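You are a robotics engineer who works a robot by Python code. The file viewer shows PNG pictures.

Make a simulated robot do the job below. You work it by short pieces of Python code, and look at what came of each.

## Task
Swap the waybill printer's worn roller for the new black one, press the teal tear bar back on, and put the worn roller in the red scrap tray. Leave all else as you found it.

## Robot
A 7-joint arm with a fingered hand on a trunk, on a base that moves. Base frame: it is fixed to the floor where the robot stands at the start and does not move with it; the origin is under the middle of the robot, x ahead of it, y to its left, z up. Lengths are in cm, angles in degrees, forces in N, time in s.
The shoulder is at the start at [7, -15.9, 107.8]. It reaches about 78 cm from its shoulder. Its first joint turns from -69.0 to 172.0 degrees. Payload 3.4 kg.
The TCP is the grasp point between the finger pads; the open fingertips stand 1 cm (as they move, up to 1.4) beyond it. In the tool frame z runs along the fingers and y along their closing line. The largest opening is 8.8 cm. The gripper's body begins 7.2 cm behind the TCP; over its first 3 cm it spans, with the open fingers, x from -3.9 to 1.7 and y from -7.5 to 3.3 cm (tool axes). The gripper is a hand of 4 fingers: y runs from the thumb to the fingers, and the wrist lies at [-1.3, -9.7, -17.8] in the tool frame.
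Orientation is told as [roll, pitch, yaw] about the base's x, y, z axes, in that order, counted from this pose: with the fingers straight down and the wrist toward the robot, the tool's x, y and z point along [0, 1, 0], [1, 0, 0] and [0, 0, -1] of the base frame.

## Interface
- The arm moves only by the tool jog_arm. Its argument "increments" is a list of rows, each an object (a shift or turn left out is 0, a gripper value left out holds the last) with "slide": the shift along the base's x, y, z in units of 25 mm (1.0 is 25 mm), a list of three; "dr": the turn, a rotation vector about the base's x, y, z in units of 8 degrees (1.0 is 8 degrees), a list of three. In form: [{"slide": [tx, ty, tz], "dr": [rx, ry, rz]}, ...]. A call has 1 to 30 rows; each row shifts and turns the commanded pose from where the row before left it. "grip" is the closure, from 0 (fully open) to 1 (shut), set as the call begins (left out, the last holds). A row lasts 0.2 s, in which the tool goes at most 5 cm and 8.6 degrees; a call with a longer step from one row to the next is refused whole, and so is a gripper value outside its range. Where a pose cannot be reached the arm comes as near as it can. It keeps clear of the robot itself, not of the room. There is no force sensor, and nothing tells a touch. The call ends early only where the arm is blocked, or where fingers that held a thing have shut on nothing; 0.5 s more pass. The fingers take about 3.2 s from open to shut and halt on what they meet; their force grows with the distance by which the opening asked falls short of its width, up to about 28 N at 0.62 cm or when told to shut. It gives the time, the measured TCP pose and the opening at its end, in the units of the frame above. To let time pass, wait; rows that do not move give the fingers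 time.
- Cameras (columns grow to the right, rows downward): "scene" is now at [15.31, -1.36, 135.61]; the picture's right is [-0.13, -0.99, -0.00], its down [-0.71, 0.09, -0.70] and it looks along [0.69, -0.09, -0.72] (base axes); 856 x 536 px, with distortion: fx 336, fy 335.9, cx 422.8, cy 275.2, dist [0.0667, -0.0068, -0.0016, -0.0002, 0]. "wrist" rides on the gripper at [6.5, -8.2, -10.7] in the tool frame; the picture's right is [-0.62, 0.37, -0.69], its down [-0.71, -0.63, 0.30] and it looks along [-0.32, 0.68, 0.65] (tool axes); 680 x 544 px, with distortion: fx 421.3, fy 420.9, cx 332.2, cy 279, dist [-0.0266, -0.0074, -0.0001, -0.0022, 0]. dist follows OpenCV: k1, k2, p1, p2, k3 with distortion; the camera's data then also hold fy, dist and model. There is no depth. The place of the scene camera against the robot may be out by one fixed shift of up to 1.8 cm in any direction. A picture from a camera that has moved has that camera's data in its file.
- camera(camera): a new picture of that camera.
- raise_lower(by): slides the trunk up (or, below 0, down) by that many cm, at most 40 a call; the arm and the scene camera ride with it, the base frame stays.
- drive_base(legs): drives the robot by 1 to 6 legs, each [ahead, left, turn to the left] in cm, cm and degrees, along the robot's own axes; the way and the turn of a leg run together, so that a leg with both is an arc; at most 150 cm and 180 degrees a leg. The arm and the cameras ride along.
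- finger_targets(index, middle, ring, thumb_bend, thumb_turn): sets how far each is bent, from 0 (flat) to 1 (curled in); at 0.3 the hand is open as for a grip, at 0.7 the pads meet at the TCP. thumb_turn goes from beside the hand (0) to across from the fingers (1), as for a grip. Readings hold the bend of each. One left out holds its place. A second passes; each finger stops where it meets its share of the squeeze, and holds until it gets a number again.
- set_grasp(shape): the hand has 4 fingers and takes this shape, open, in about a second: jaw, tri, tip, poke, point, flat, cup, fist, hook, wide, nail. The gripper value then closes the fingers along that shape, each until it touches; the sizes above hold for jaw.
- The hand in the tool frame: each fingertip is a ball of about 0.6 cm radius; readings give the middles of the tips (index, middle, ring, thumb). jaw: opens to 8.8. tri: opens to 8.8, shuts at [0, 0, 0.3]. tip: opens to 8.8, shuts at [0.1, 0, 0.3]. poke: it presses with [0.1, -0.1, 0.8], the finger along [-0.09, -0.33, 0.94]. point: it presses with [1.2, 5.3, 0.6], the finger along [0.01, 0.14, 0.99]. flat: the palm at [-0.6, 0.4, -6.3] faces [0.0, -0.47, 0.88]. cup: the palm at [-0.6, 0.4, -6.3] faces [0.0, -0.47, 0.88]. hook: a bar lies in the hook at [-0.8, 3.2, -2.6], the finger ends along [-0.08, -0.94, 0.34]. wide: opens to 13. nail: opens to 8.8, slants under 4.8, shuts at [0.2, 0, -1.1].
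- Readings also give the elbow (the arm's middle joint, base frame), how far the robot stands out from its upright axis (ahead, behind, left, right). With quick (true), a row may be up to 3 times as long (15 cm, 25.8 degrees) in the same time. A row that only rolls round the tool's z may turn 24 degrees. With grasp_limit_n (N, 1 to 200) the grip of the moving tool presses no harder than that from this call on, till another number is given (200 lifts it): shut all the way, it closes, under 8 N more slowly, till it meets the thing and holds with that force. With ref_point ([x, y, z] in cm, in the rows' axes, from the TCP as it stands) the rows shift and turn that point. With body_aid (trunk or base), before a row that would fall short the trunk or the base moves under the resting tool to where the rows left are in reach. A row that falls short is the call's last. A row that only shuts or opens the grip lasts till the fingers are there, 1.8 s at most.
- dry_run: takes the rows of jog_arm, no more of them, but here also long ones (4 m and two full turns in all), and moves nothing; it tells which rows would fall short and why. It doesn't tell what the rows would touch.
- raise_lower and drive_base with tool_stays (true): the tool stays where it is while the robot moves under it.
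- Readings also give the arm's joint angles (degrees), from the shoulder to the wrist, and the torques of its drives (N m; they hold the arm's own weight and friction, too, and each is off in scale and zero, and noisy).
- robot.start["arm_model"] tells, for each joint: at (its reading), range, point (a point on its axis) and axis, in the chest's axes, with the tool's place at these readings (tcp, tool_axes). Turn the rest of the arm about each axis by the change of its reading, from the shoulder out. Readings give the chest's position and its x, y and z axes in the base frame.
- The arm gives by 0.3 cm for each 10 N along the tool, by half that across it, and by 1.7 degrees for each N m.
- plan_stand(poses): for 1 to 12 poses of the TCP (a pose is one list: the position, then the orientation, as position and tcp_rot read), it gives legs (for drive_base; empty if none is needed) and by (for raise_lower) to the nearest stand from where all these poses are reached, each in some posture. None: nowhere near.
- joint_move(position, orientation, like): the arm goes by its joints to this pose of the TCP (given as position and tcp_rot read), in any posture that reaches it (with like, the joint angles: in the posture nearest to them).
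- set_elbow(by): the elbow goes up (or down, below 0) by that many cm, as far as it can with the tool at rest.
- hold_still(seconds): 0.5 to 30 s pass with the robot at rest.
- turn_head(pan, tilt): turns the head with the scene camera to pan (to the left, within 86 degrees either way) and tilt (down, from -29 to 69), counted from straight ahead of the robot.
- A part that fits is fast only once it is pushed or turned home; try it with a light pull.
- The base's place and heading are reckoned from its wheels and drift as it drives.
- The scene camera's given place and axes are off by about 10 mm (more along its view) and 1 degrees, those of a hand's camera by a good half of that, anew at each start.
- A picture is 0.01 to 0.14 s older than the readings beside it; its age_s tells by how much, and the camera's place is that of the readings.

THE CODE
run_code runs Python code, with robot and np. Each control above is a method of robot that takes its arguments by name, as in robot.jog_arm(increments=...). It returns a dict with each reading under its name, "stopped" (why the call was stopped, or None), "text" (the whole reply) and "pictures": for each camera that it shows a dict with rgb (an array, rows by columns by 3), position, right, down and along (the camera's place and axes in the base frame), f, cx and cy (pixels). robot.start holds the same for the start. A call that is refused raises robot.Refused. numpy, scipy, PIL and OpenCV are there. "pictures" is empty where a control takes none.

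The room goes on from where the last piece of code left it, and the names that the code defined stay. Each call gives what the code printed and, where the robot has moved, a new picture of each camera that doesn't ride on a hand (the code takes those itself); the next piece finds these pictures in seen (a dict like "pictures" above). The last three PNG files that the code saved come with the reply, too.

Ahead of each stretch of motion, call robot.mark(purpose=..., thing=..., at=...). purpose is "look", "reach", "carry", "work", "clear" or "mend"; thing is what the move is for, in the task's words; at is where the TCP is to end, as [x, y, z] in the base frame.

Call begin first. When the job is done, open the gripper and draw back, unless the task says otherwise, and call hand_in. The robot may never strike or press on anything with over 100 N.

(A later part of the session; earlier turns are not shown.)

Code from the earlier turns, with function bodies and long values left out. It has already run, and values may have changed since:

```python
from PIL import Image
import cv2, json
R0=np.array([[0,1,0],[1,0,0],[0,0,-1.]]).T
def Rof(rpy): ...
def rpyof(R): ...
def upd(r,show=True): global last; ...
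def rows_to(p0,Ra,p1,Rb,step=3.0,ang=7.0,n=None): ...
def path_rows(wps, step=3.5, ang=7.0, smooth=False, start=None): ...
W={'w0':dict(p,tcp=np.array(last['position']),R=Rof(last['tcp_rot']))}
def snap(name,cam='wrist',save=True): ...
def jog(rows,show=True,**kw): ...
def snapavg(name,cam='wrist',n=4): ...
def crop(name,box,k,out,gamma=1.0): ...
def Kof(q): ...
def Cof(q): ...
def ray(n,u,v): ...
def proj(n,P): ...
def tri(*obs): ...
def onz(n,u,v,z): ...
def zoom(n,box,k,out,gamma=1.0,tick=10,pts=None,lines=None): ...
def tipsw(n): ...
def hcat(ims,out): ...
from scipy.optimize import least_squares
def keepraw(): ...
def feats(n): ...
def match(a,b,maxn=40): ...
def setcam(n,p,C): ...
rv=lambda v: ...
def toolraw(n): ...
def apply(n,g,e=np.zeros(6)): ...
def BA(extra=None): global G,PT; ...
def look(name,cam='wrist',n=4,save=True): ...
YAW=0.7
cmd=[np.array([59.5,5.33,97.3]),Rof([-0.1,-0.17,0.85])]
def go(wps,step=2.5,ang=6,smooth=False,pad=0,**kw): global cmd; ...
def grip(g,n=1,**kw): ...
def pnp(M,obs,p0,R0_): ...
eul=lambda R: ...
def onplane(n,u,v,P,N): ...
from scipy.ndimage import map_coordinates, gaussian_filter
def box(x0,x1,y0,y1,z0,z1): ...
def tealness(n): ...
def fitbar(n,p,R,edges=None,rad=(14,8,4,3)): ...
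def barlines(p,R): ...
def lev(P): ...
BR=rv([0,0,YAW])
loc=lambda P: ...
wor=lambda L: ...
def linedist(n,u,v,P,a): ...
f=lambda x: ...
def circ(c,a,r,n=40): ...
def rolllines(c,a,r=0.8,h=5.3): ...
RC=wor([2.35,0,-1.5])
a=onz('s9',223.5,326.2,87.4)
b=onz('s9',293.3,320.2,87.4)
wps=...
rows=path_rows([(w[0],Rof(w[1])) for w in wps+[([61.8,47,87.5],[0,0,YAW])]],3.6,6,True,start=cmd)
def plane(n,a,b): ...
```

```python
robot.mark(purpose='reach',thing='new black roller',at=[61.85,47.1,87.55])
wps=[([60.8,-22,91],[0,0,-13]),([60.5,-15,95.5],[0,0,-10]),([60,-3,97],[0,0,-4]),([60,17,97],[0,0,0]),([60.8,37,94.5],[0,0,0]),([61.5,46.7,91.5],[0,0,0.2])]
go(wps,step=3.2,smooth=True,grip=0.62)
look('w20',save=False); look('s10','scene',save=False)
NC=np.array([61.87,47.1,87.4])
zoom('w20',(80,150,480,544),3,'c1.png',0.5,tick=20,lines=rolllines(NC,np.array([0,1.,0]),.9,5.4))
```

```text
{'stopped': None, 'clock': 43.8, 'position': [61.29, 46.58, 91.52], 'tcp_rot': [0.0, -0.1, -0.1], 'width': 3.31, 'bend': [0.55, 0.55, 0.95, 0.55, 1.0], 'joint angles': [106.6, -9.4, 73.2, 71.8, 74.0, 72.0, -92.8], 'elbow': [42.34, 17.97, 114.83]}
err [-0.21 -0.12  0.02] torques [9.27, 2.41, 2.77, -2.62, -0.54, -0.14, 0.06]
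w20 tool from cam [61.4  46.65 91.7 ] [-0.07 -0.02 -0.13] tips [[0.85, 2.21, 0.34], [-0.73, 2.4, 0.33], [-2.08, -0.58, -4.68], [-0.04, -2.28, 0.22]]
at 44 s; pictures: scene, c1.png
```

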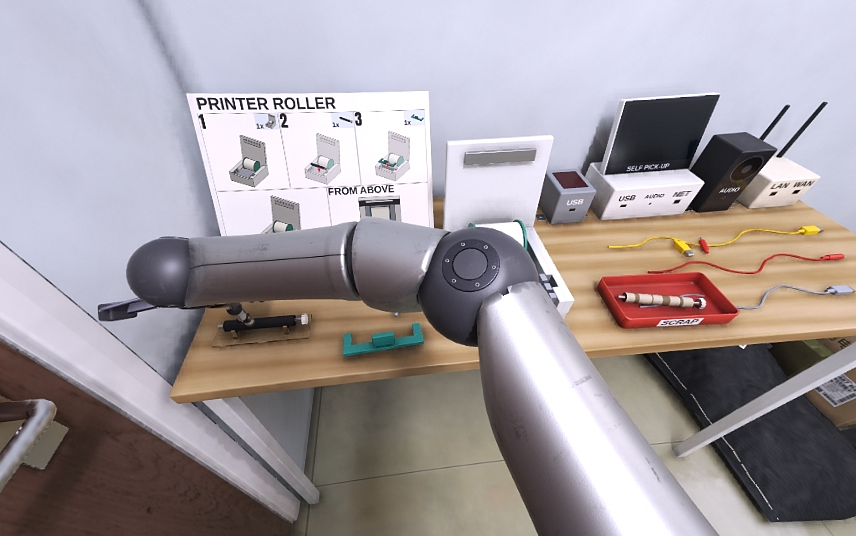

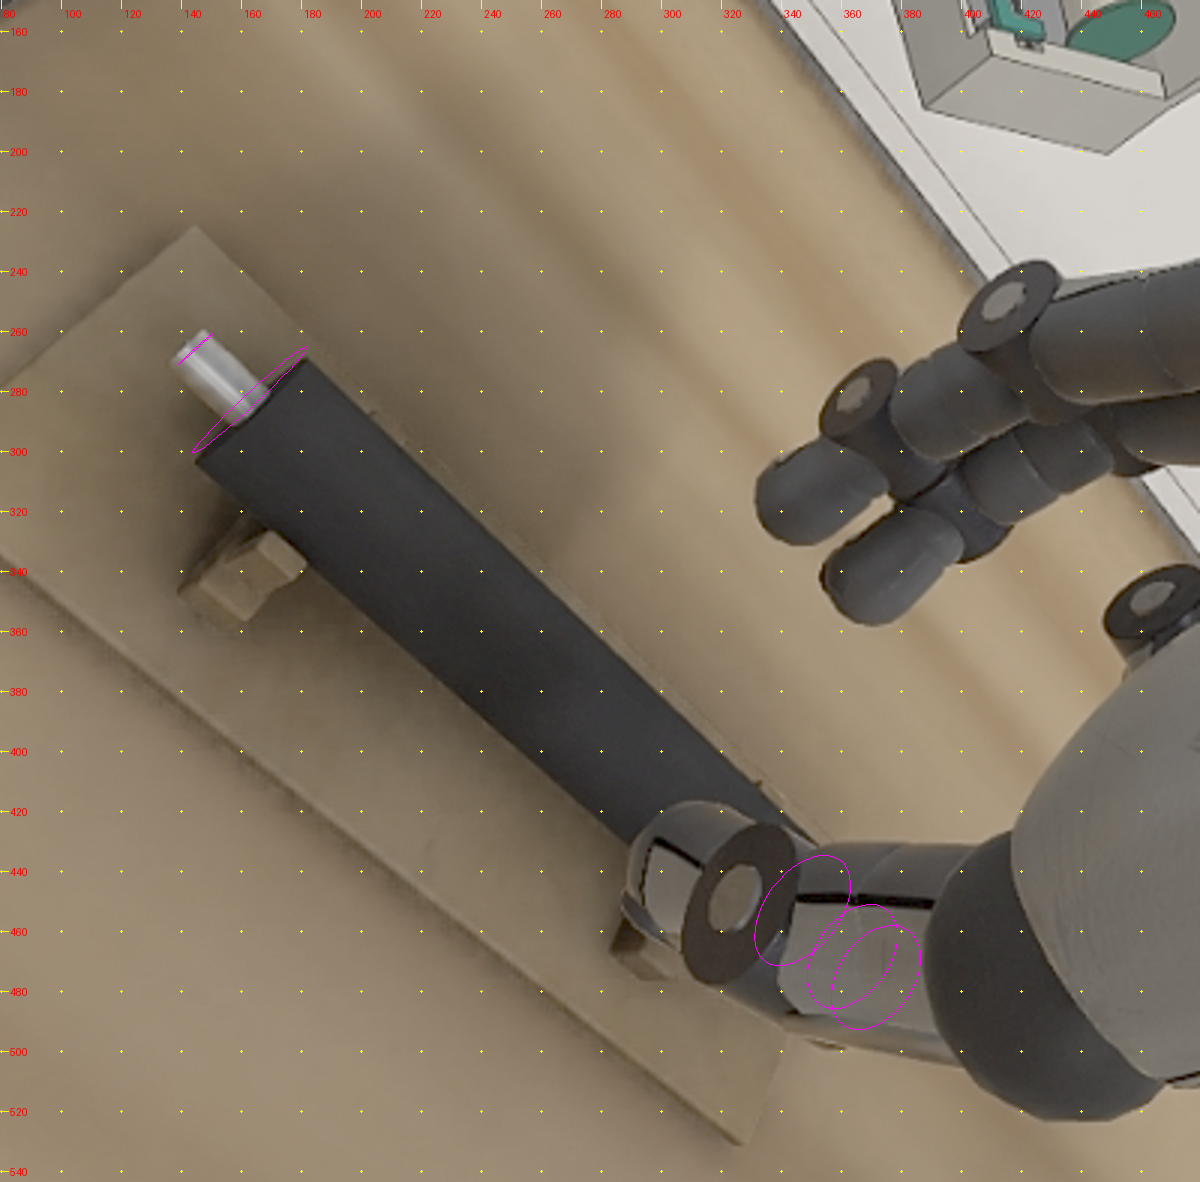

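```python
go([([61.95,47.07,89.5],[0,0,0.4]),([61.95,47.07,87.5],[0,0,0.4])],step=1.1,smooth=True)
look('w21',save=False)
zoom('w21',(100,130,500,530),3,'c1.png',0.55,tick=20,lines=rolllines(NC-[0,.1,0],np.array([0,1.,0]),.9,5.4))
```

```text
{'stopped': None, 'clock': 45.9, 'position': [61.81, 46.98, 87.64], 'tcp_rot': [0.1, -0.1, 0.5], 'width': 3.31, 'bend': [0.55, 0.55, 0.95, 0.55, 1.0], 'joint angles': [102.5, -11.0, 69.8, 69.8, 71.1, 68.5, -91.2], 'elbow': [42.69, 18.7, 112.41]}
err [-0.14 -0.09  0.14] torques [10.1, 3.25, 2.94, -2.08, -0.46, 0.01, 0.07]
w21 tool from cam [61.91 47.07 87.73] [-0.01 -0.06  0.36] tips [[0.85, 2.21, 0.34], [-0.73, 2.4, 0.33], [-2.08, -0.58, -4.68], [-0.04, -2.28, 0.22]]
at 46 s; pictures: scene, c1.png
```

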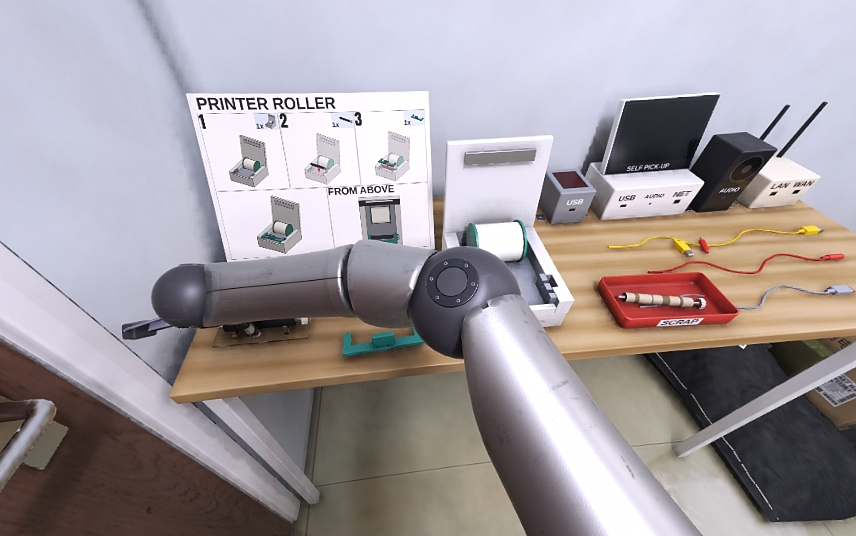

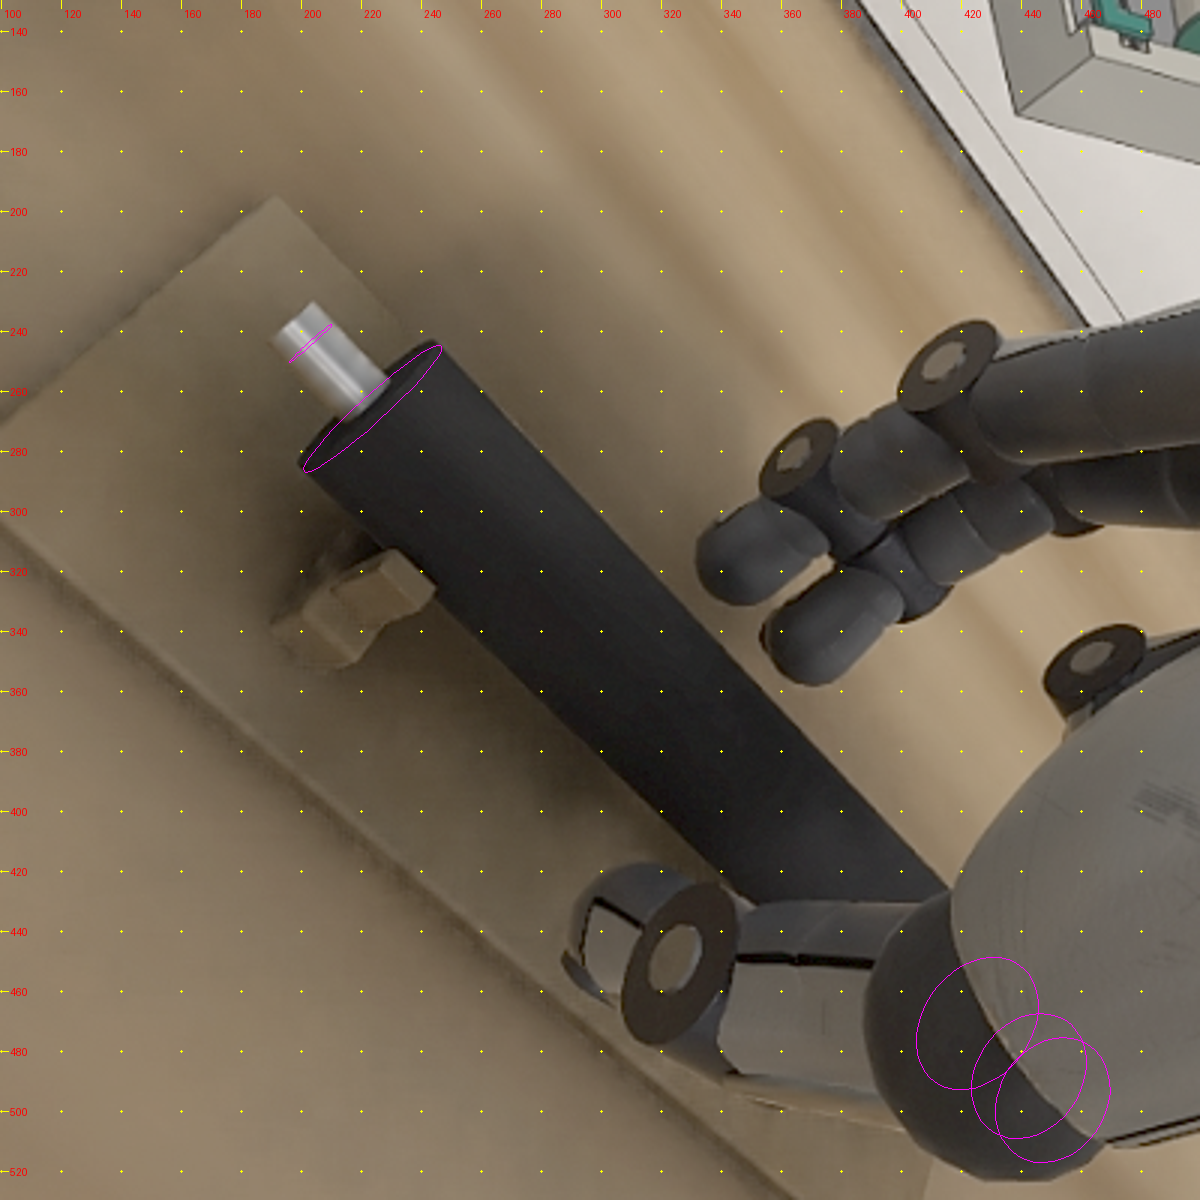

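```python
r=grip(1.0,grasp_limit_n=12)
look('w22',save=False)
assert 1.2<r['width']<1.9
robot.mark(purpose='carry',thing='new black roller',at=[61.75,5.3,91.75])
wps=[([61.95,47.0,90],[0,0,0.4]),([61.7,42,94],[0,0,0.5]),([61.5,24,96],[0,0,YAW]),([61.7,9,95.6],[0,0,YAW]),([61.8,5.35,94.5],[0,0,YAW])]
go(wps,step=2.3,smooth=True)
look('w23',save=False); look('s11','scene',save=False)
zoom('w23',(80,130,500,544),3,'c1.png',0.55,tick=20,lines=rolllines(RC+[0,0,2.8],BR[:,1],.9,5.4))
zoom('s11',(460,250,580,320),11,'c2.png',1.0,lines=rolllines(RC+[0,0,2.8],BR[:,1],.9,5.4))
```

```text
{'stopped': None, 'clock': 47.8, 'position': [61.81, 46.97, 87.65], 'tcp_rot': [0.0, 0.0, 0.3], 'width': 1.36, 'bend': [0.65, 0.65, 1.0, 0.63, 1.0], 'joint angles': [102.6, -11.0, 69.8, 69.8, 71.2, 68.5, -91.2], 'elbow': [42.69, 18.7, 112.41]}
[[0.62, 1.11, 0.29], [-0.67, 1.11, 0.26], [-2.09, -0.61, -5.18], [0.02, -1.38, 0.24]] [9.86, 2.32, 2.83, -2.27, -0.42, -0.02, -0.01]
w22 tool from cam [61.92 47.06 87.75] [-0.   -0.06  0.34] tips [[0.62, 1.11, 0.29], [-0.67, 1.11, 0.26], [-2.09, -0.61, -5.18], [0.02, -1.38, 0.24]]
{'stopped': None, 'clock': 52.5, 'position': [61.86, 5.26, 94.6], 'tcp_rot': [0.1, -0.1, 0.4], 'width': 1.37, 'bend': [0.65, 0.65, 1.0, 0.63, 1.0], 'joint angles': [118.1, 66.7, 65.6, 112.1, 72.8, 61.5, -129.4], 'elbow': [28.58, -13.8, 113.1]}
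err [ 0.06 -0.09  0.1 ] torques [6.86, -3.57, 3.72, -1.78, -0.47, -0.47, -0.03]
w23 tool from cam [61.78  5.34 94.56] [0.12 0.06 0.41] tips [[0.62, 1.11, 0.29], [-0.67, 1.11, 0.26], [-2.13, -0.38, -5.51], [0.02, -1.38, 0.24]]
at 53 s; pictures: scene, c1.png, c2.png
```

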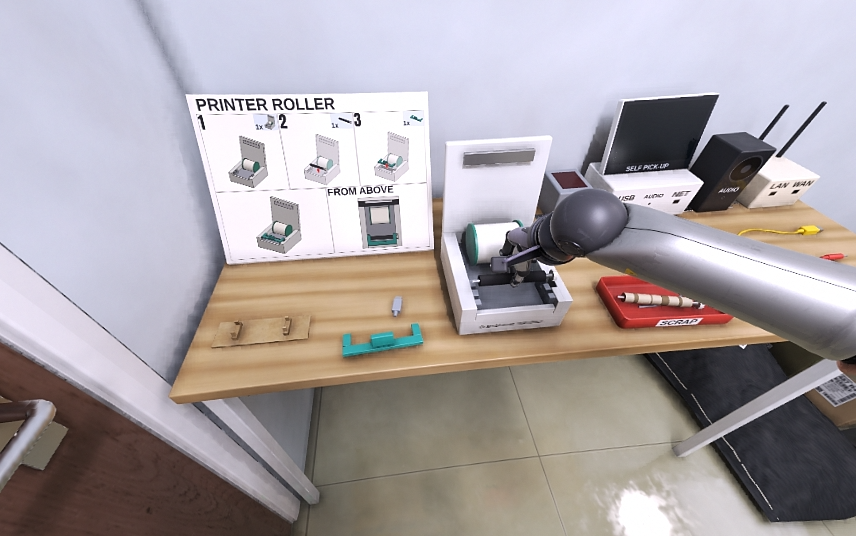

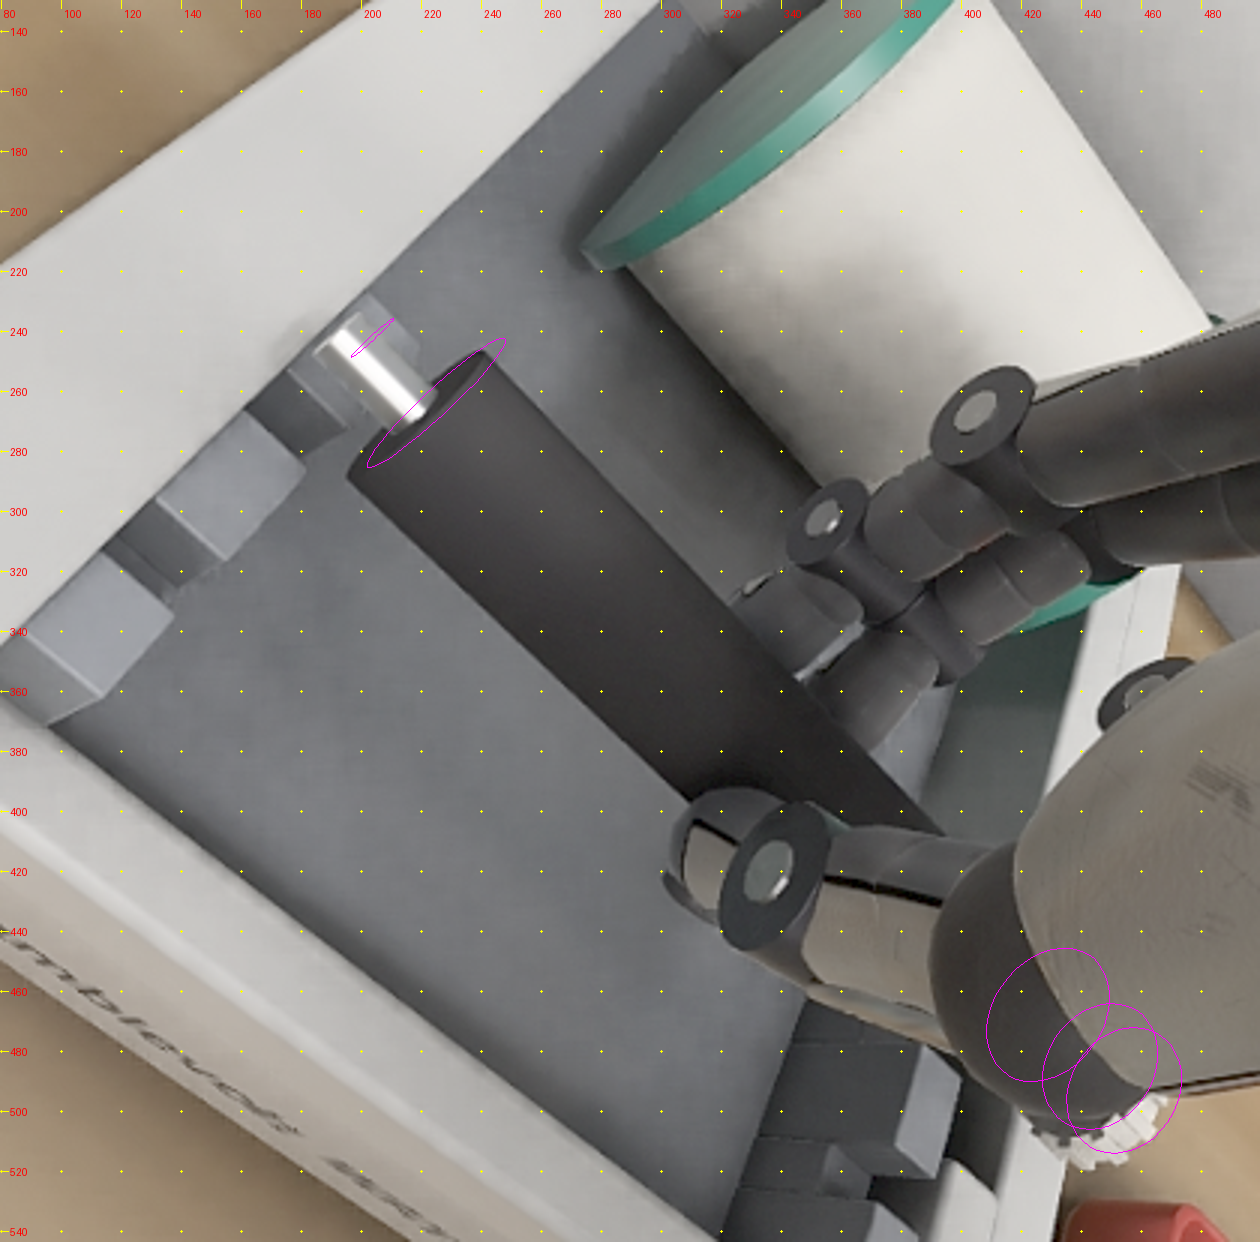

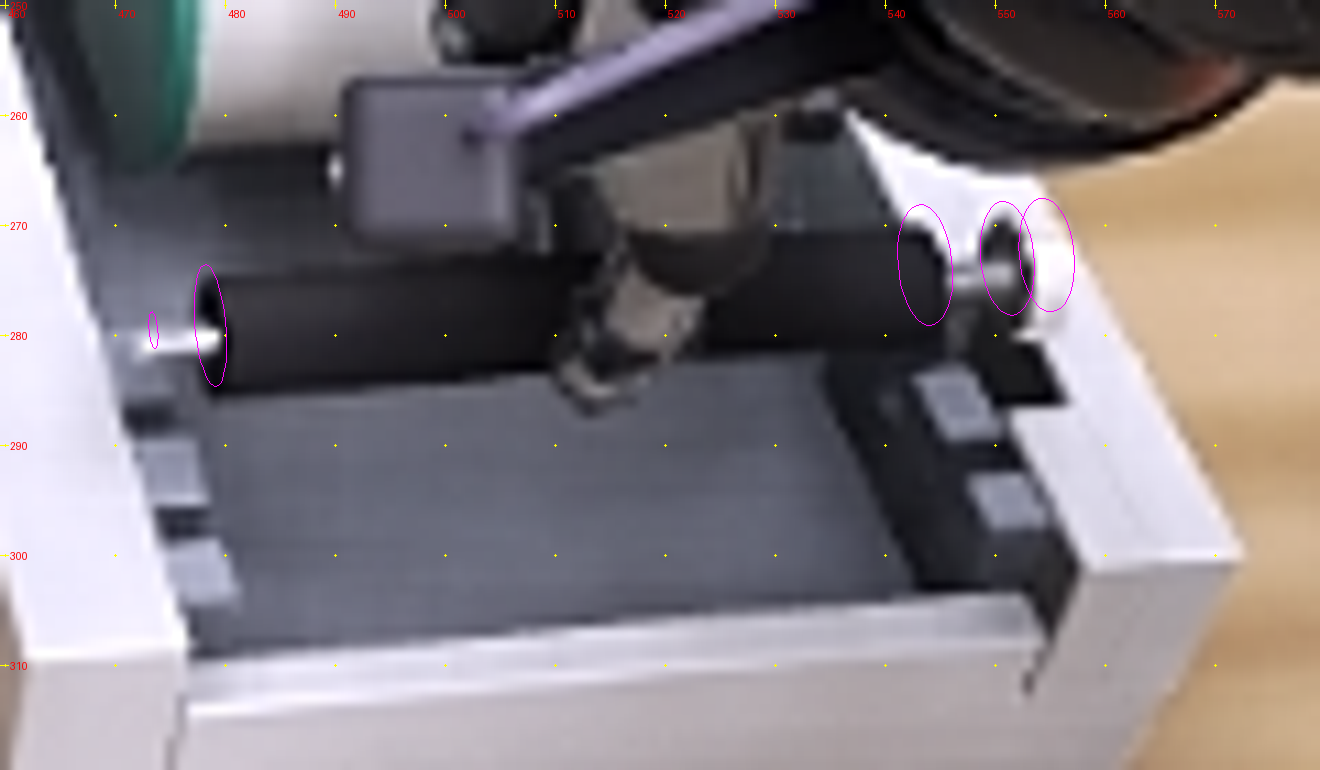

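```python
def lum(n):
    q=W[n]
    if 'lum' not in q: q['lum']=gaussian_filter(q['rgb'].astype(float),(0.6,0.6,0))
    return q['lum']
def findedge(n,u,nn,rr,thr=2.0):
    T=lum(n); s=np.arange(-rr-1,rr+1.01,.2); pp=u+s[:,None]*nn
    if pp.min()<1 or pp[:,0].max()>T.shape[1]-2 or pp[:,1].max()>T.shape[0]-2: return None
    v=np.stack([map_coordinates(T[...,c],[pp[:,1],pp[:,0]],order=1) for c in range(3)],1)
    g=np.linalg.norm(gaussian_filter(np.gradient(v,axis=0)*5,(2.5,0)),axis=1)/1.73; g[:5]=0; g[-5:]=0; i=g.argmax()
    if g[i]<thr or i<=5 or i>=len(s)-6: return None
    d=0.5*(g[i-1]-g[i+1])/(g[i-1]-2*g[i]+g[i+1]); return u+(s[i]+0.2*d)*nn
HAND=np.array([(300,400),(312,385),(322,325),(345,280),(400,235),(520,205),(680,260),(680,544),(470,544),(470,520),(420,520),(385,482),(335,462),(298,432)],np.int32)
HANDO=np.array([(280,440),(300,410),(350,415),(350,350),(325,315),(355,265),(410,228),(520,205),(680,260),(680,544),(400,544),(380,510),(310,495),(280,470)],np.int32)
# printer model: x of block edges (6), y inner/outer left & right, z top
M0=np.array([-1.10,-0.10,0.63,2.0,2.70,4.24, 5.55,6.45,-5.58,-6.48, -0.63,-0.47,6.47])
def pedges(m):
    xs=m[:6]; yi,yo,ri,ro,z,zw,yw=m[6:]; E=[]
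    for x in xs: E.append(((x,yi+.12,z),(x,yo-.15,z))); E.append(((x,ri-.15,z),(x,ro+.15,z)))
    for a,b in [(0,1),(2,3),(4,5)]:
        for y in (yi,ri,ro): E.append(((xs[a]+.15,y,z),(xs[b]-.15,y,z)))
    for i in (1,3): E.append(((xs[i],ri,z-.15),(xs[i],ri,z-.9)))
    E.append(((-1.3,yw,zw),(9,yw,zw)))
    return np.array(E)
def occluded(n,u,occ):
    if n[0]=='w' and cv2.pointPolygonTest(HANDO if W[n]['tips'][3][1]<-1.7 else HAND,(float(u[0]),float(u[1])),False)>0: return True
    return any(cv2.pointPolygonTest(o,(float(u[0]),float(u[1])),True)>-3 for o in occ)
def rollocc(n,c,a): return [cv2.convexHull(proj(n,np.vstack([circ(c+a*s0,a,r),circ(c+a*s1,a,r)])).astype(np.float32)) for s0,s1,r in [(5.4,-5.4,.95),(6.5,-6.6,.4),(-6.6,-7.4,1.05)]]
def pmeas(n,m,rr,occ):
    S=[]
    for j,(a,b) in enumerate(pedges(m)):
        k=max(3,min(20,int(np.linalg.norm(b-a)/0.12))); tt=np.linspace(0,1,k); uv=proj(n,wor(a+tt[:,None]*(b-a))); t=uv[-1]-uv[0]; t/=np.linalg.norm(t); nn=np.array([-t[1],t[0]])
        for ti,u in zip(tt,uv):
            if occluded(n,u,occ): continue
            e=findedge(n,u,nn,rr)
            if e is not None: S.append((j,ti,*e,*nn))
    return np.array(S)
def pres(n,m,S):
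    E=pedges(m)[S[:,0].astype(int)]; L=E[:,0]+S[:,1:2]*(E[:,1]-E[:,0]); return ((proj(n,wor(L))-S[:,2:4])*S[:,4:6]).sum(1)
rob=lambda d,c=2.:np.sign(d)*np.sqrt(c*c*np.log1p(d*d/c/c))
ES=np.array([.1]*3+[.12]*3)
ay=BR[:,1]
OCC={'w13':(RC,ay),'w14':(RC,ay),'w15':(RC,ay),'w16':(RC+[0,0,2.8],ay),'w23':(RC+[-.15,0,2.7],ay)}
EE={n:np.zeros(6) for n in OCC}; EE['w14']=np.r_[W['w15']['tcpc']-toolraw('w14')[0],0,0,0]
m=M0.copy(); ns=list(OCC)
for rr in (6,4,2.5,2):
    for n in ns: apply(n,G,EE[n])
    SS={n:pmeas(n,m,rr,rollocc(n,*OCC[n])) for n in ns}
    def f(x):
        r=[(x[:13]-M0)/(0.01 if rr>3 else 0.08)]
        for i,n in enumerate(ns):
            e=x[13+6*i:][:6]; apply(n,G,e); r+= [rob(pres(n,x[:13],SS[n])/0.7),e/ES]
        return np.concatenate(r)
    s=least_squares(f,np.concatenate([m]+[EE[n] for n in ns])); f(s.x); m=s.x[:13]
    for i,n in enumerate(ns): EE[n]=s.x[13+6*i:][:6]
print(m.round(2))
for n in ns: print(n,EE[n].round(2),W[n]['tcpc'].round(2),rpyof(W[n]['Rc']).round(2),len(SS[n]),np.median(abs(pres(n,m,SS[n]))).round(2))
PM=m
zoom('w23',(80,180,480,544),4,'c1.png',0.55,tick=20,lines=[wor(e) for e in pedges(m)])
zoom('w14',(80,150,480,544),3,'c2.png',0.55,tick=20,lines=[wor(e) for e in pedges(m)])
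```

```text
[-1.09 -0.08  0.64  2.02  2.7   4.23  5.54  6.45 -5.58 -6.5  -0.6  -0.47
  6.48]
w13 [-0.03 -0.02 -0.04 -0.02  0.02 -0.01] [58.07  5.37 99.09] [0.23 0.05 0.46] 58 0.09
w14 [ 0.    0.08 -0.08 -0.02  0.01 -0.05] [61.67  5.31 91.87] [ 0.18 -0.01  0.44] 56 0.05
w15 [-0.06 -0.03  0.07 -0.02 -0.03 -0.05] [61.74  5.29 91.84] [0.14 0.   0.4 ] 64 0.1
w16 [ 0.05  0.04 -0.08 -0.01 -0.   -0.06] [61.71  5.28 94.53] [0.23 0.01 0.42] 86 0.08
w23 [ 0.   -0.04  0.08 -0.03 -0.03 -0.02] [61.78  5.3  94.64] [0.1  0.02 0.39] 94 0.1
at 53 s; pictures: c1.png, c2.png
```

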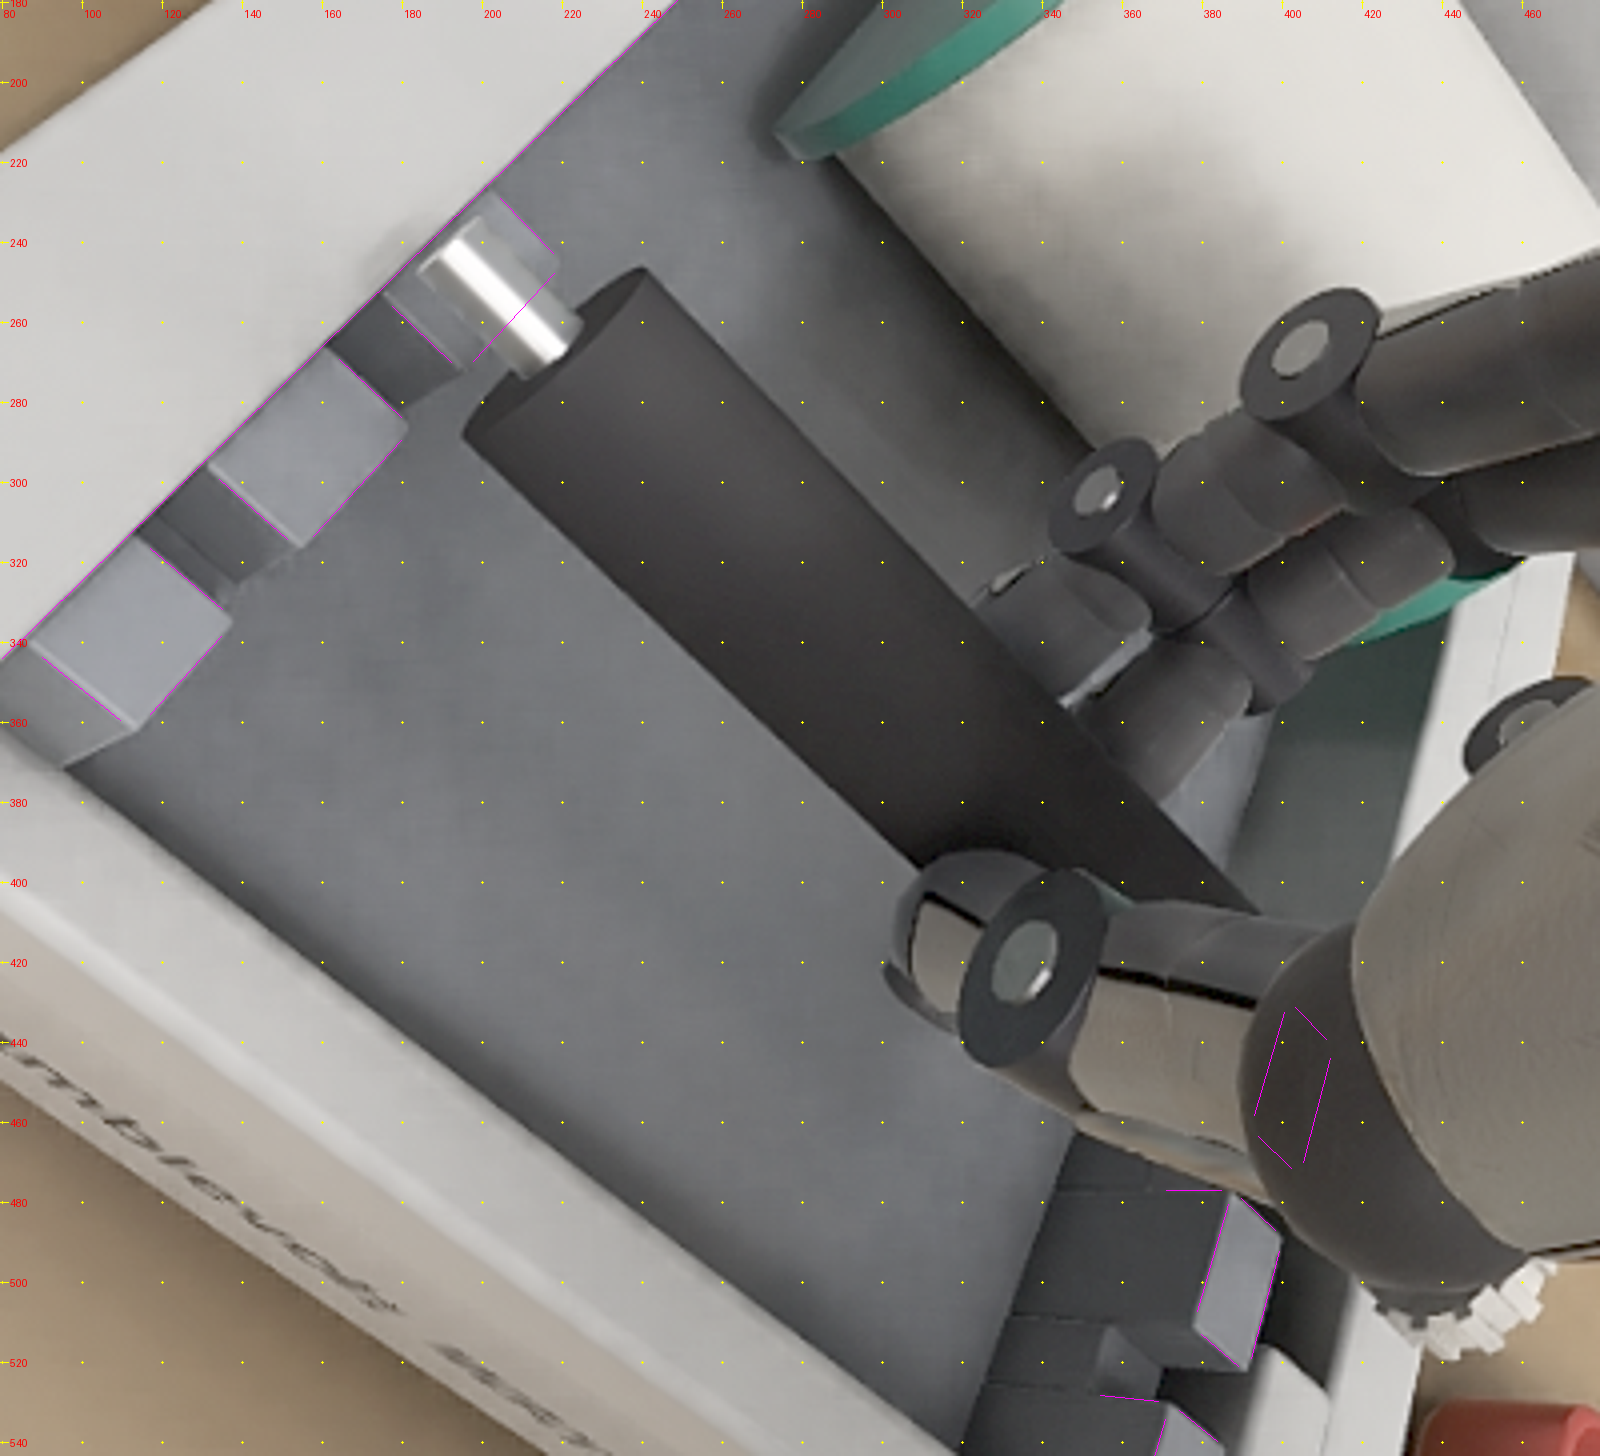

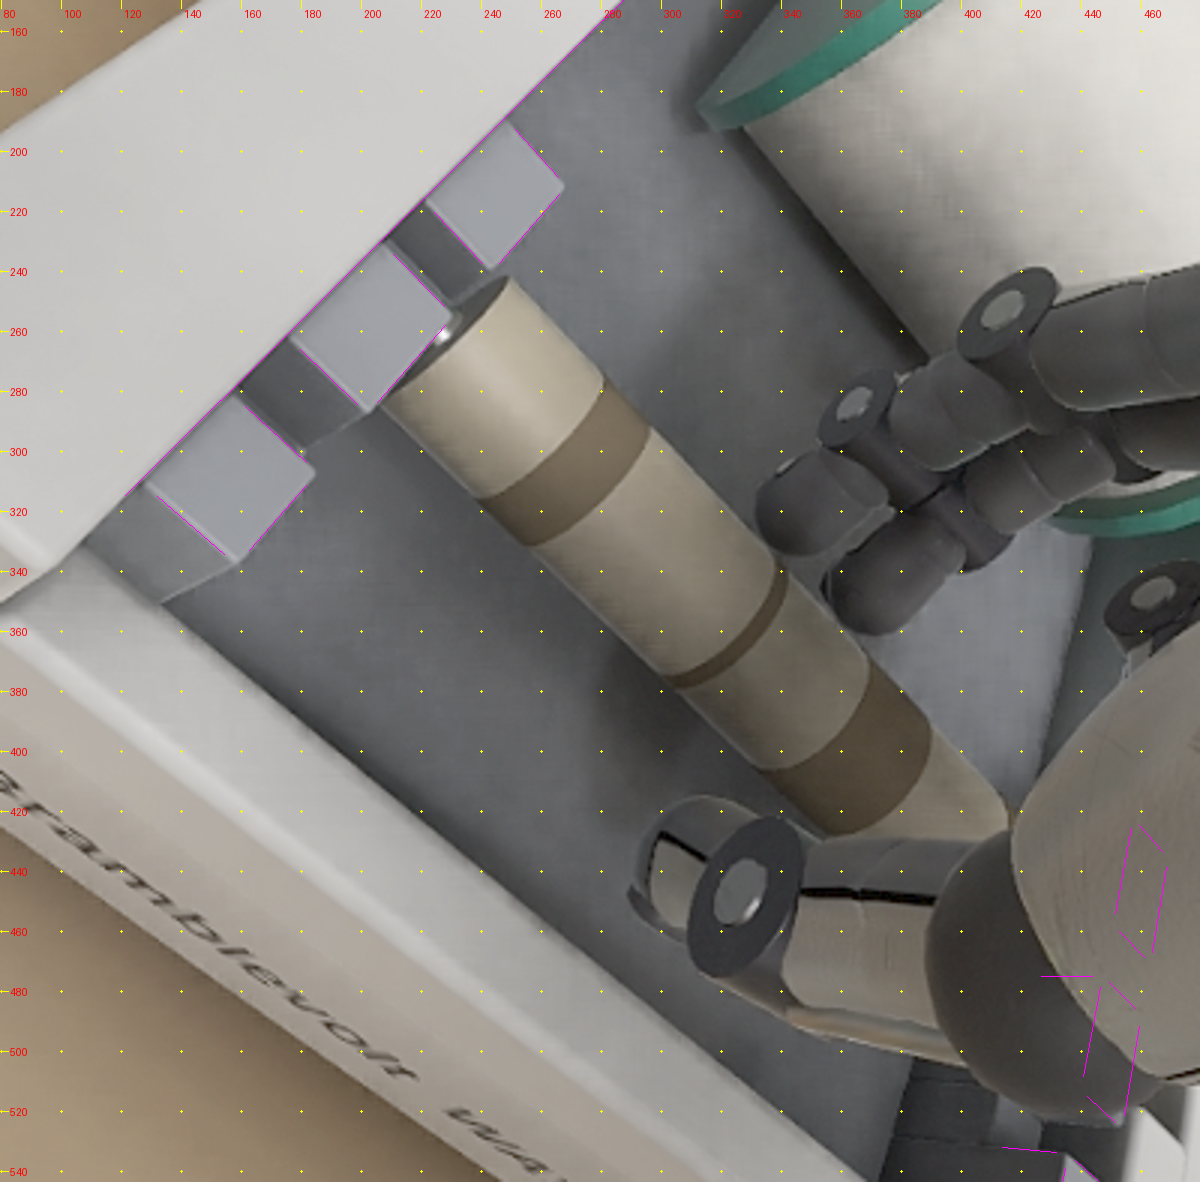

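```python
def regprinter(n,occ,rads=(6,4,2.5,2)):
    e=np.zeros(6)
    for rr in rads:
        apply(n,G,e); S=pmeas(n,PM,rr,occ(n) if callable(occ) else occ)
        def f(x):
            apply(n,G,x); return np.concatenate([rob(pres(n,PM,S)/0.7),x/ES])
        s=least_squares(f,e); e=s.x; f(e)
    print(n,'reg',e.round(2),'tcp',W[n]['tcpc'].round(2),rpyof(W[n]['Rc']).round(2),len(S),np.median(abs(pres(n,PM,S))).round(2))
def silpt(n,c,a,r,s,side):
    o=W[n]['position']; P=c+a*s; v=o-P; v=v-a*(v@a); d=np.linalg.norm(v); v/=d; w=np.cross(a,v); ca=r/d
    return P+r*(ca*v+side*np.sqrt(1-ca*ca)*w)
def endpt(n,c,a,r,s,th):
    o=W[n]['position']; P=c+a*s; v=o-P; v=v-a*(v@a); v/=np.linalg.norm(v); w=np.cross(a,v)
    return P+r*(np.cos(th)*v+np.sin(th)*w)
def fitroll(n,c,ang=(0,YAW),r=0.9,h=5.4,rollprior=None,rads=(8,4,2.5,2),xprior=None):
    x=np.r_[c,ang]; ax=lambda x:rv([0,0,x[4]])@rv([x[3],0,0])@[0,1.,0]
    items=[('s',s,sd) for s in np.arange(-3.5,5.2,.12) for sd in(1,-1)]+[('e',h,np.radians(t)) for t in list(range(100,135,5))+list(range(-130,-99,5))]
    pt=lambda x,it:(silpt if it[0]=='s' else endpt)(n,x[:3],ax(x),r,it[1],it[2])
    for rr in rads:
        S=[]
        for it in items:
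            u=proj(n,pt(x,it))[0]; it2=(it[0],it[1]+.05,it[2]) if it[0]=='s' else (it[0],it[1],it[2]+.02); t=proj(n,pt(x,it2))[0]-u; t/=np.linalg.norm(t); nn=np.array([-t[1],t[0]])
            if u[0]>300 and u[1]>385 and not(u[0]>365 and u[1]<400): continue
            if 322<u[0]<373 and 325<u[1]<383 and W[n]['tips'][3][1]>-1.7: continue
            e=findedge(n,u,nn,rr)
            if e is not None: S.append((it,e,nn))
        def f(x):
            d=np.array([(proj(n,pt(x,it))[0]-e)@nn for it,e,nn in S]); ex=[]
            if rollprior: ex.append((x[3]-rollprior[0])/rollprior[1])
            if xprior: ex.append((loc(x[:3])[0]-xprior[0])/xprior[1])
            return np.r_[rob(d/0.5),ex]
        s=least_squares(f,x); x=s.x
    a=ax(x); q=W[n]; Rh_=q['Rc']@R0.T
    print(n,'c',x[:3].round(2),'loc',loc(x[:3]).round(2),'roll,yaw',x[3:].round(2),'L',loc(x[:3]+6*a).round(2),'R',loc(x[:3]-6*a).round(2),'inhand',(Rh_.T@(x[:3]-q['tcpc'])).round(2),len(S),(np.median(abs(s.fun))*.5).round(2))
    return x[:3],a
fitroll('w20',NC); fitroll('w21',NC); fitroll('w22',NC)
for r_ in (.9,.88,.86):
    for n in ('w13','w14','w15'): fitroll(n,RC,r=r_)
c23,a23=fitroll('w23',RC+[-.15,0,2.7]); c23,a23=fitroll('w23',RC+[-.15,0,2.7],rollprior=(0,.2))
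def rolllines(c,a,r=0.9,h=5.4): return [circ(c+a*h,a,r),circ(c-a*h,a,r),circ(c-a*6.65,a,.98),circ(c-a*7.35,a,.98),circ(c+a*6.35,a,.3)]
hcat([zoom('w23',(175,220,265,310),8,'c1.png',0.55,lines=rolllines(c23,a23)),zoom('w23',(400,454,490,544),8,'c1.png',0.55,lines=rolllines(c23,a23))],'c1.png')
zoom('s11',(460,250,580,320),11,'c2.png',1.0,lines=rolllines(c23,a23)+[wor(e) for e in pedges(m)])
```

```text
w20 c [61.82 47.   87.34] loc [ 2.91 41.69 -5.74] roll,yaw [-0.71 -0.28] L [ 3.02 47.69 -5.81] R [ 2.81 35.69 -5.66] inhand [ 0.42  0.36 -4.36] 128 0.06
w21 c [61.91 47.07 87.35] loc [ 3.   41.76 -5.73] roll,yaw [-0.31 -0.12] L [ 3.09 47.76 -5.76] R [ 2.92 35.76 -5.7 ] inhand [ 0.    0.   -0.38] 104 0.07
w22 c [61.79 47.07 87.35] loc [ 2.88 41.76 -5.73] roll,yaw [-0.32 -0.6 ] L [ 3.01 47.76 -5.76] R [ 2.74 35.76 -5.69] inhand [-0.13  0.01 -0.39] 79 0.05
w13 c [61.76  5.28 91.7 ] loc [ 2.34 -0.03 -1.38] roll,yaw [-0.33  0.41] L [ 2.37  5.97 -1.42] R [ 2.31 -6.03 -1.35] inhand [ 3.69 -0.15 -7.4 ] 145 0.1
w14 c [61.78  5.15 91.65] loc [ 2.36 -0.16 -1.43] roll,yaw [-1.   -0.04] L [ 2.44  5.84 -1.54] R [ 2.28 -6.16 -1.33] inhand [ 0.11 -0.16 -0.23] 105 0.15
w15 c [61.71  5.16 91.65] loc [ 2.29 -0.15 -1.43] roll,yaw [-0.99 -0.05] L [ 2.37  5.85 -1.53] R [ 2.21 -6.15 -1.33] inhand [-0.03 -0.14 -0.19] 84 0.14
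w13 c [61.51  5.32 92.08] loc [ 2.09  0.01 -1.  ] roll,yaw [-0.34  0.38] L [ 2.12  6.01 -1.03] R [ 2.06 -5.99 -0.96] inhand [ 3.44 -0.1  -7.01] 142 0.11
w14 c [61.6   5.19 91.89] loc [ 2.18 -0.11 -1.19] roll,yaw [-1.04 -0.06] L [ 2.26  5.89 -1.3 ] R [ 2.1  -6.11 -1.09] inhand [-0.07 -0.11  0.01] 99 0.12
w15 c [61.55  5.2  91.86] loc [ 2.13 -0.11 -1.22] roll,yaw [-0.46  0.33] L [ 2.17  5.89 -1.27] R [ 2.09 -6.11 -1.17] inhand [-0.19 -0.1   0.03] 80 0.17
w13 c [61.27  5.36 92.46] loc [ 1.85  0.05 -0.62] roll,yaw [-0.18  0.49] L [ 1.87  6.05 -0.64] R [ 1.83 -5.95 -0.6 ] inhand [ 3.2  -0.06 -6.63] 144 0.11
w14 c [61.43  5.23 92.11] loc [ 2.01 -0.07 -0.97] roll,yaw [-1.22 -0.21] L [ 2.11  5.93 -1.1 ] R [ 1.92 -6.07 -0.84] inhand [-0.24 -0.07  0.24] 102 0.16
w15 c [61.4   5.24 92.07] loc [ 1.98 -0.07 -1.01] roll,yaw [-0.39  0.44] L [ 2.01  5.93 -1.05] R [ 1.95 -6.07 -0.97] inhand [-0.34 -0.06  0.24] 80 0.15
w23 c [61.64  5.32 94.22] loc [2.22 0.01 1.14] roll,yaw [0.97 1.15] L [2.18 6.01 1.25] R [ 2.27 -5.99  1.04] inhand [-0.13  0.02 -0.41] 90 0.05
w23 c [61.61  5.32 94.27] loc [2.19 0.01 1.19] roll,yaw [0.08 0.47] L [2.21 6.01 1.2 ] R [ 2.17 -5.99  1.18] inhand [-0.17  0.02 -0.37] 89 0.07
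at 53 s; pictures: c1.png, c2.png
```

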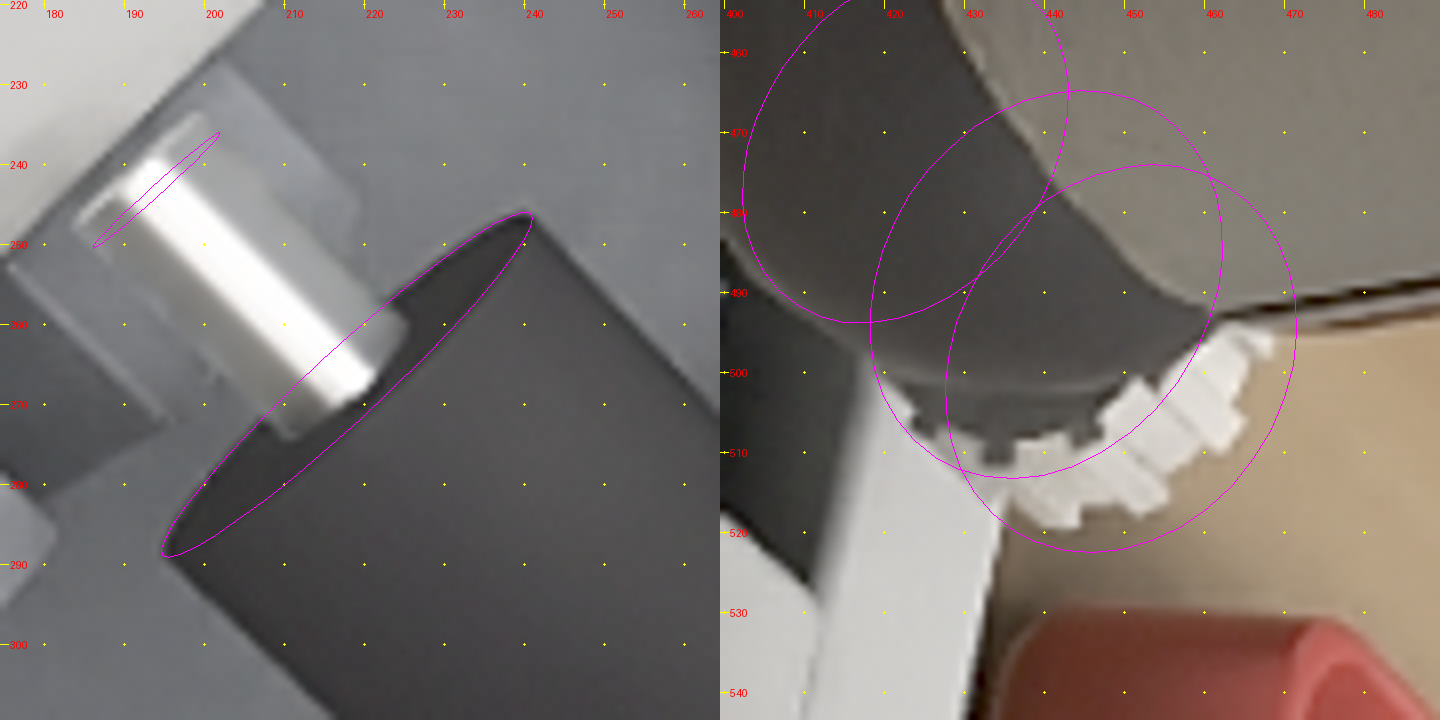

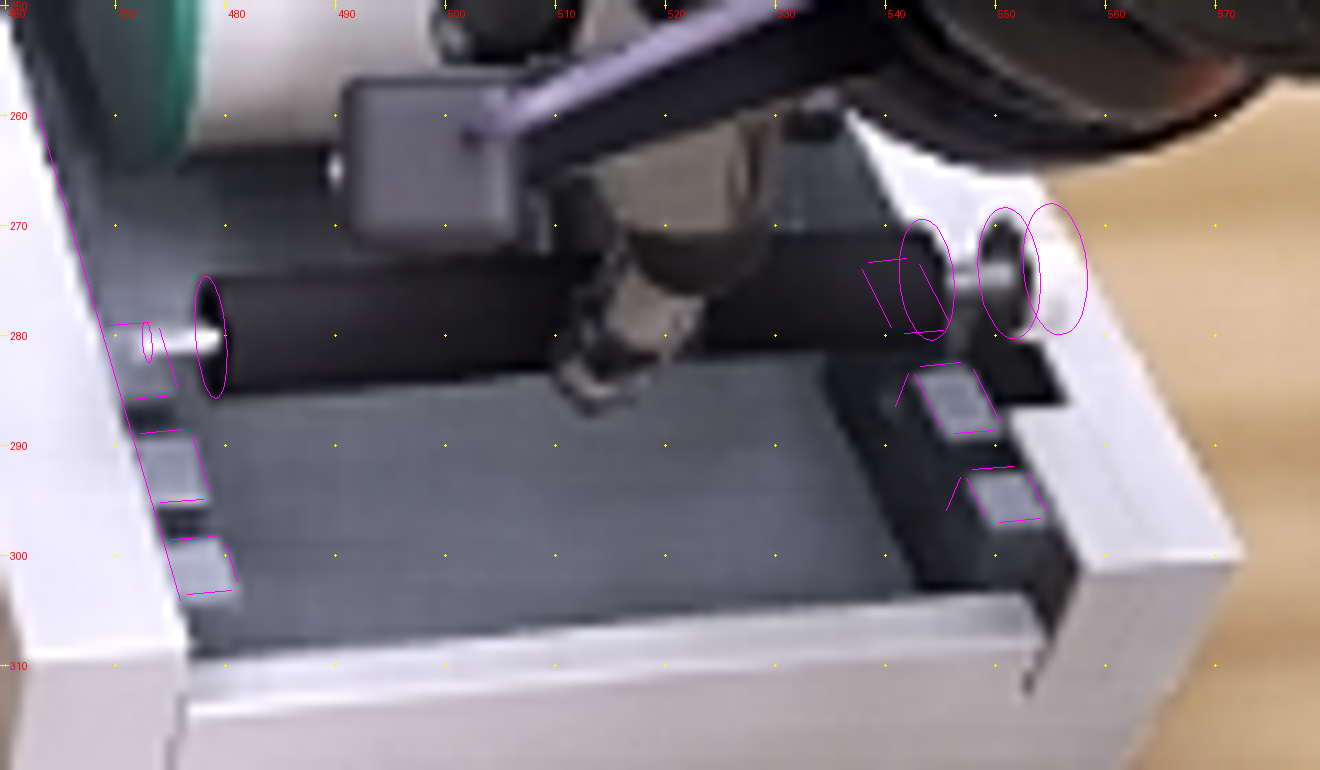

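```python
go([([61.96,5.22,93.9],[0,0,0.9]),([61.96,5.22,93.3],[0,0,0.9])],step=0.35)
look('w24',save=False)
c=c23+[.16,-.13,-1.2]
regprinter('w24',lambda n:rollocc(n,c,ay))
fitroll('w24',c); c24,a24=fitroll('w24',c,rollprior=(0,.2))
zoom('w24',(110,170,490,544),3,'c1.png',0.55,tick=20,lines=rolllines(c24,a24)+[wor(e) for e in pedges(PM)])
```

```text
{'stopped': None, 'clock': 54.7, 'position': [61.92, 5.15, 93.45], 'tcp_rot': [0.2, 0.0, 0.9], 'width': 1.35, 'bend': [0.65, 0.65, 1.0, 0.63, 1.0], 'joint angles': [116.9, 66.6, 64.8, 111.8, 71.7, 59.7, -129.4], 'elbow': [28.94, -14.01, 112.99]}
err [-0.04 -0.07  0.15] torques [7.45, -3.91, 3.93, -0.94, -0.33, -0.35, 0.04]
w24 tool from cam [61.95  5.08 93.37] [0.09 0.13 0.91] tips [[0.62, 1.11, 0.29], [-0.67, 1.11, 0.26], [-2.13, -0.38, -5.51], [0.1, -1.47, 0.15]]
w24 reg [ 0.03  0.12  0.08  0.01 -0.05 -0.05] tcp [61.98  5.19 93.45] [0.1  0.09 0.86] 80 0.09
w24 c [61.84  5.26 93.05] loc [ 2.42 -0.05 -0.03] roll,yaw [ 0.65 -0.62] L [2.55 5.94 0.04] R [ 2.28 -6.05 -0.1 ] inhand [-0.14  0.07 -0.41] 90 0.06
w24 c [61.81  5.26 93.08] loc [ 2.39 -0.05 -0.  ] roll,yaw [ 0.04 -1.06] L [2.58 5.95 0.  ] R [ 2.21 -6.05 -0.01] inhand [-0.17  0.07 -0.37] 90 0.07
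at 55 s; pictures: scene, c1.png
```

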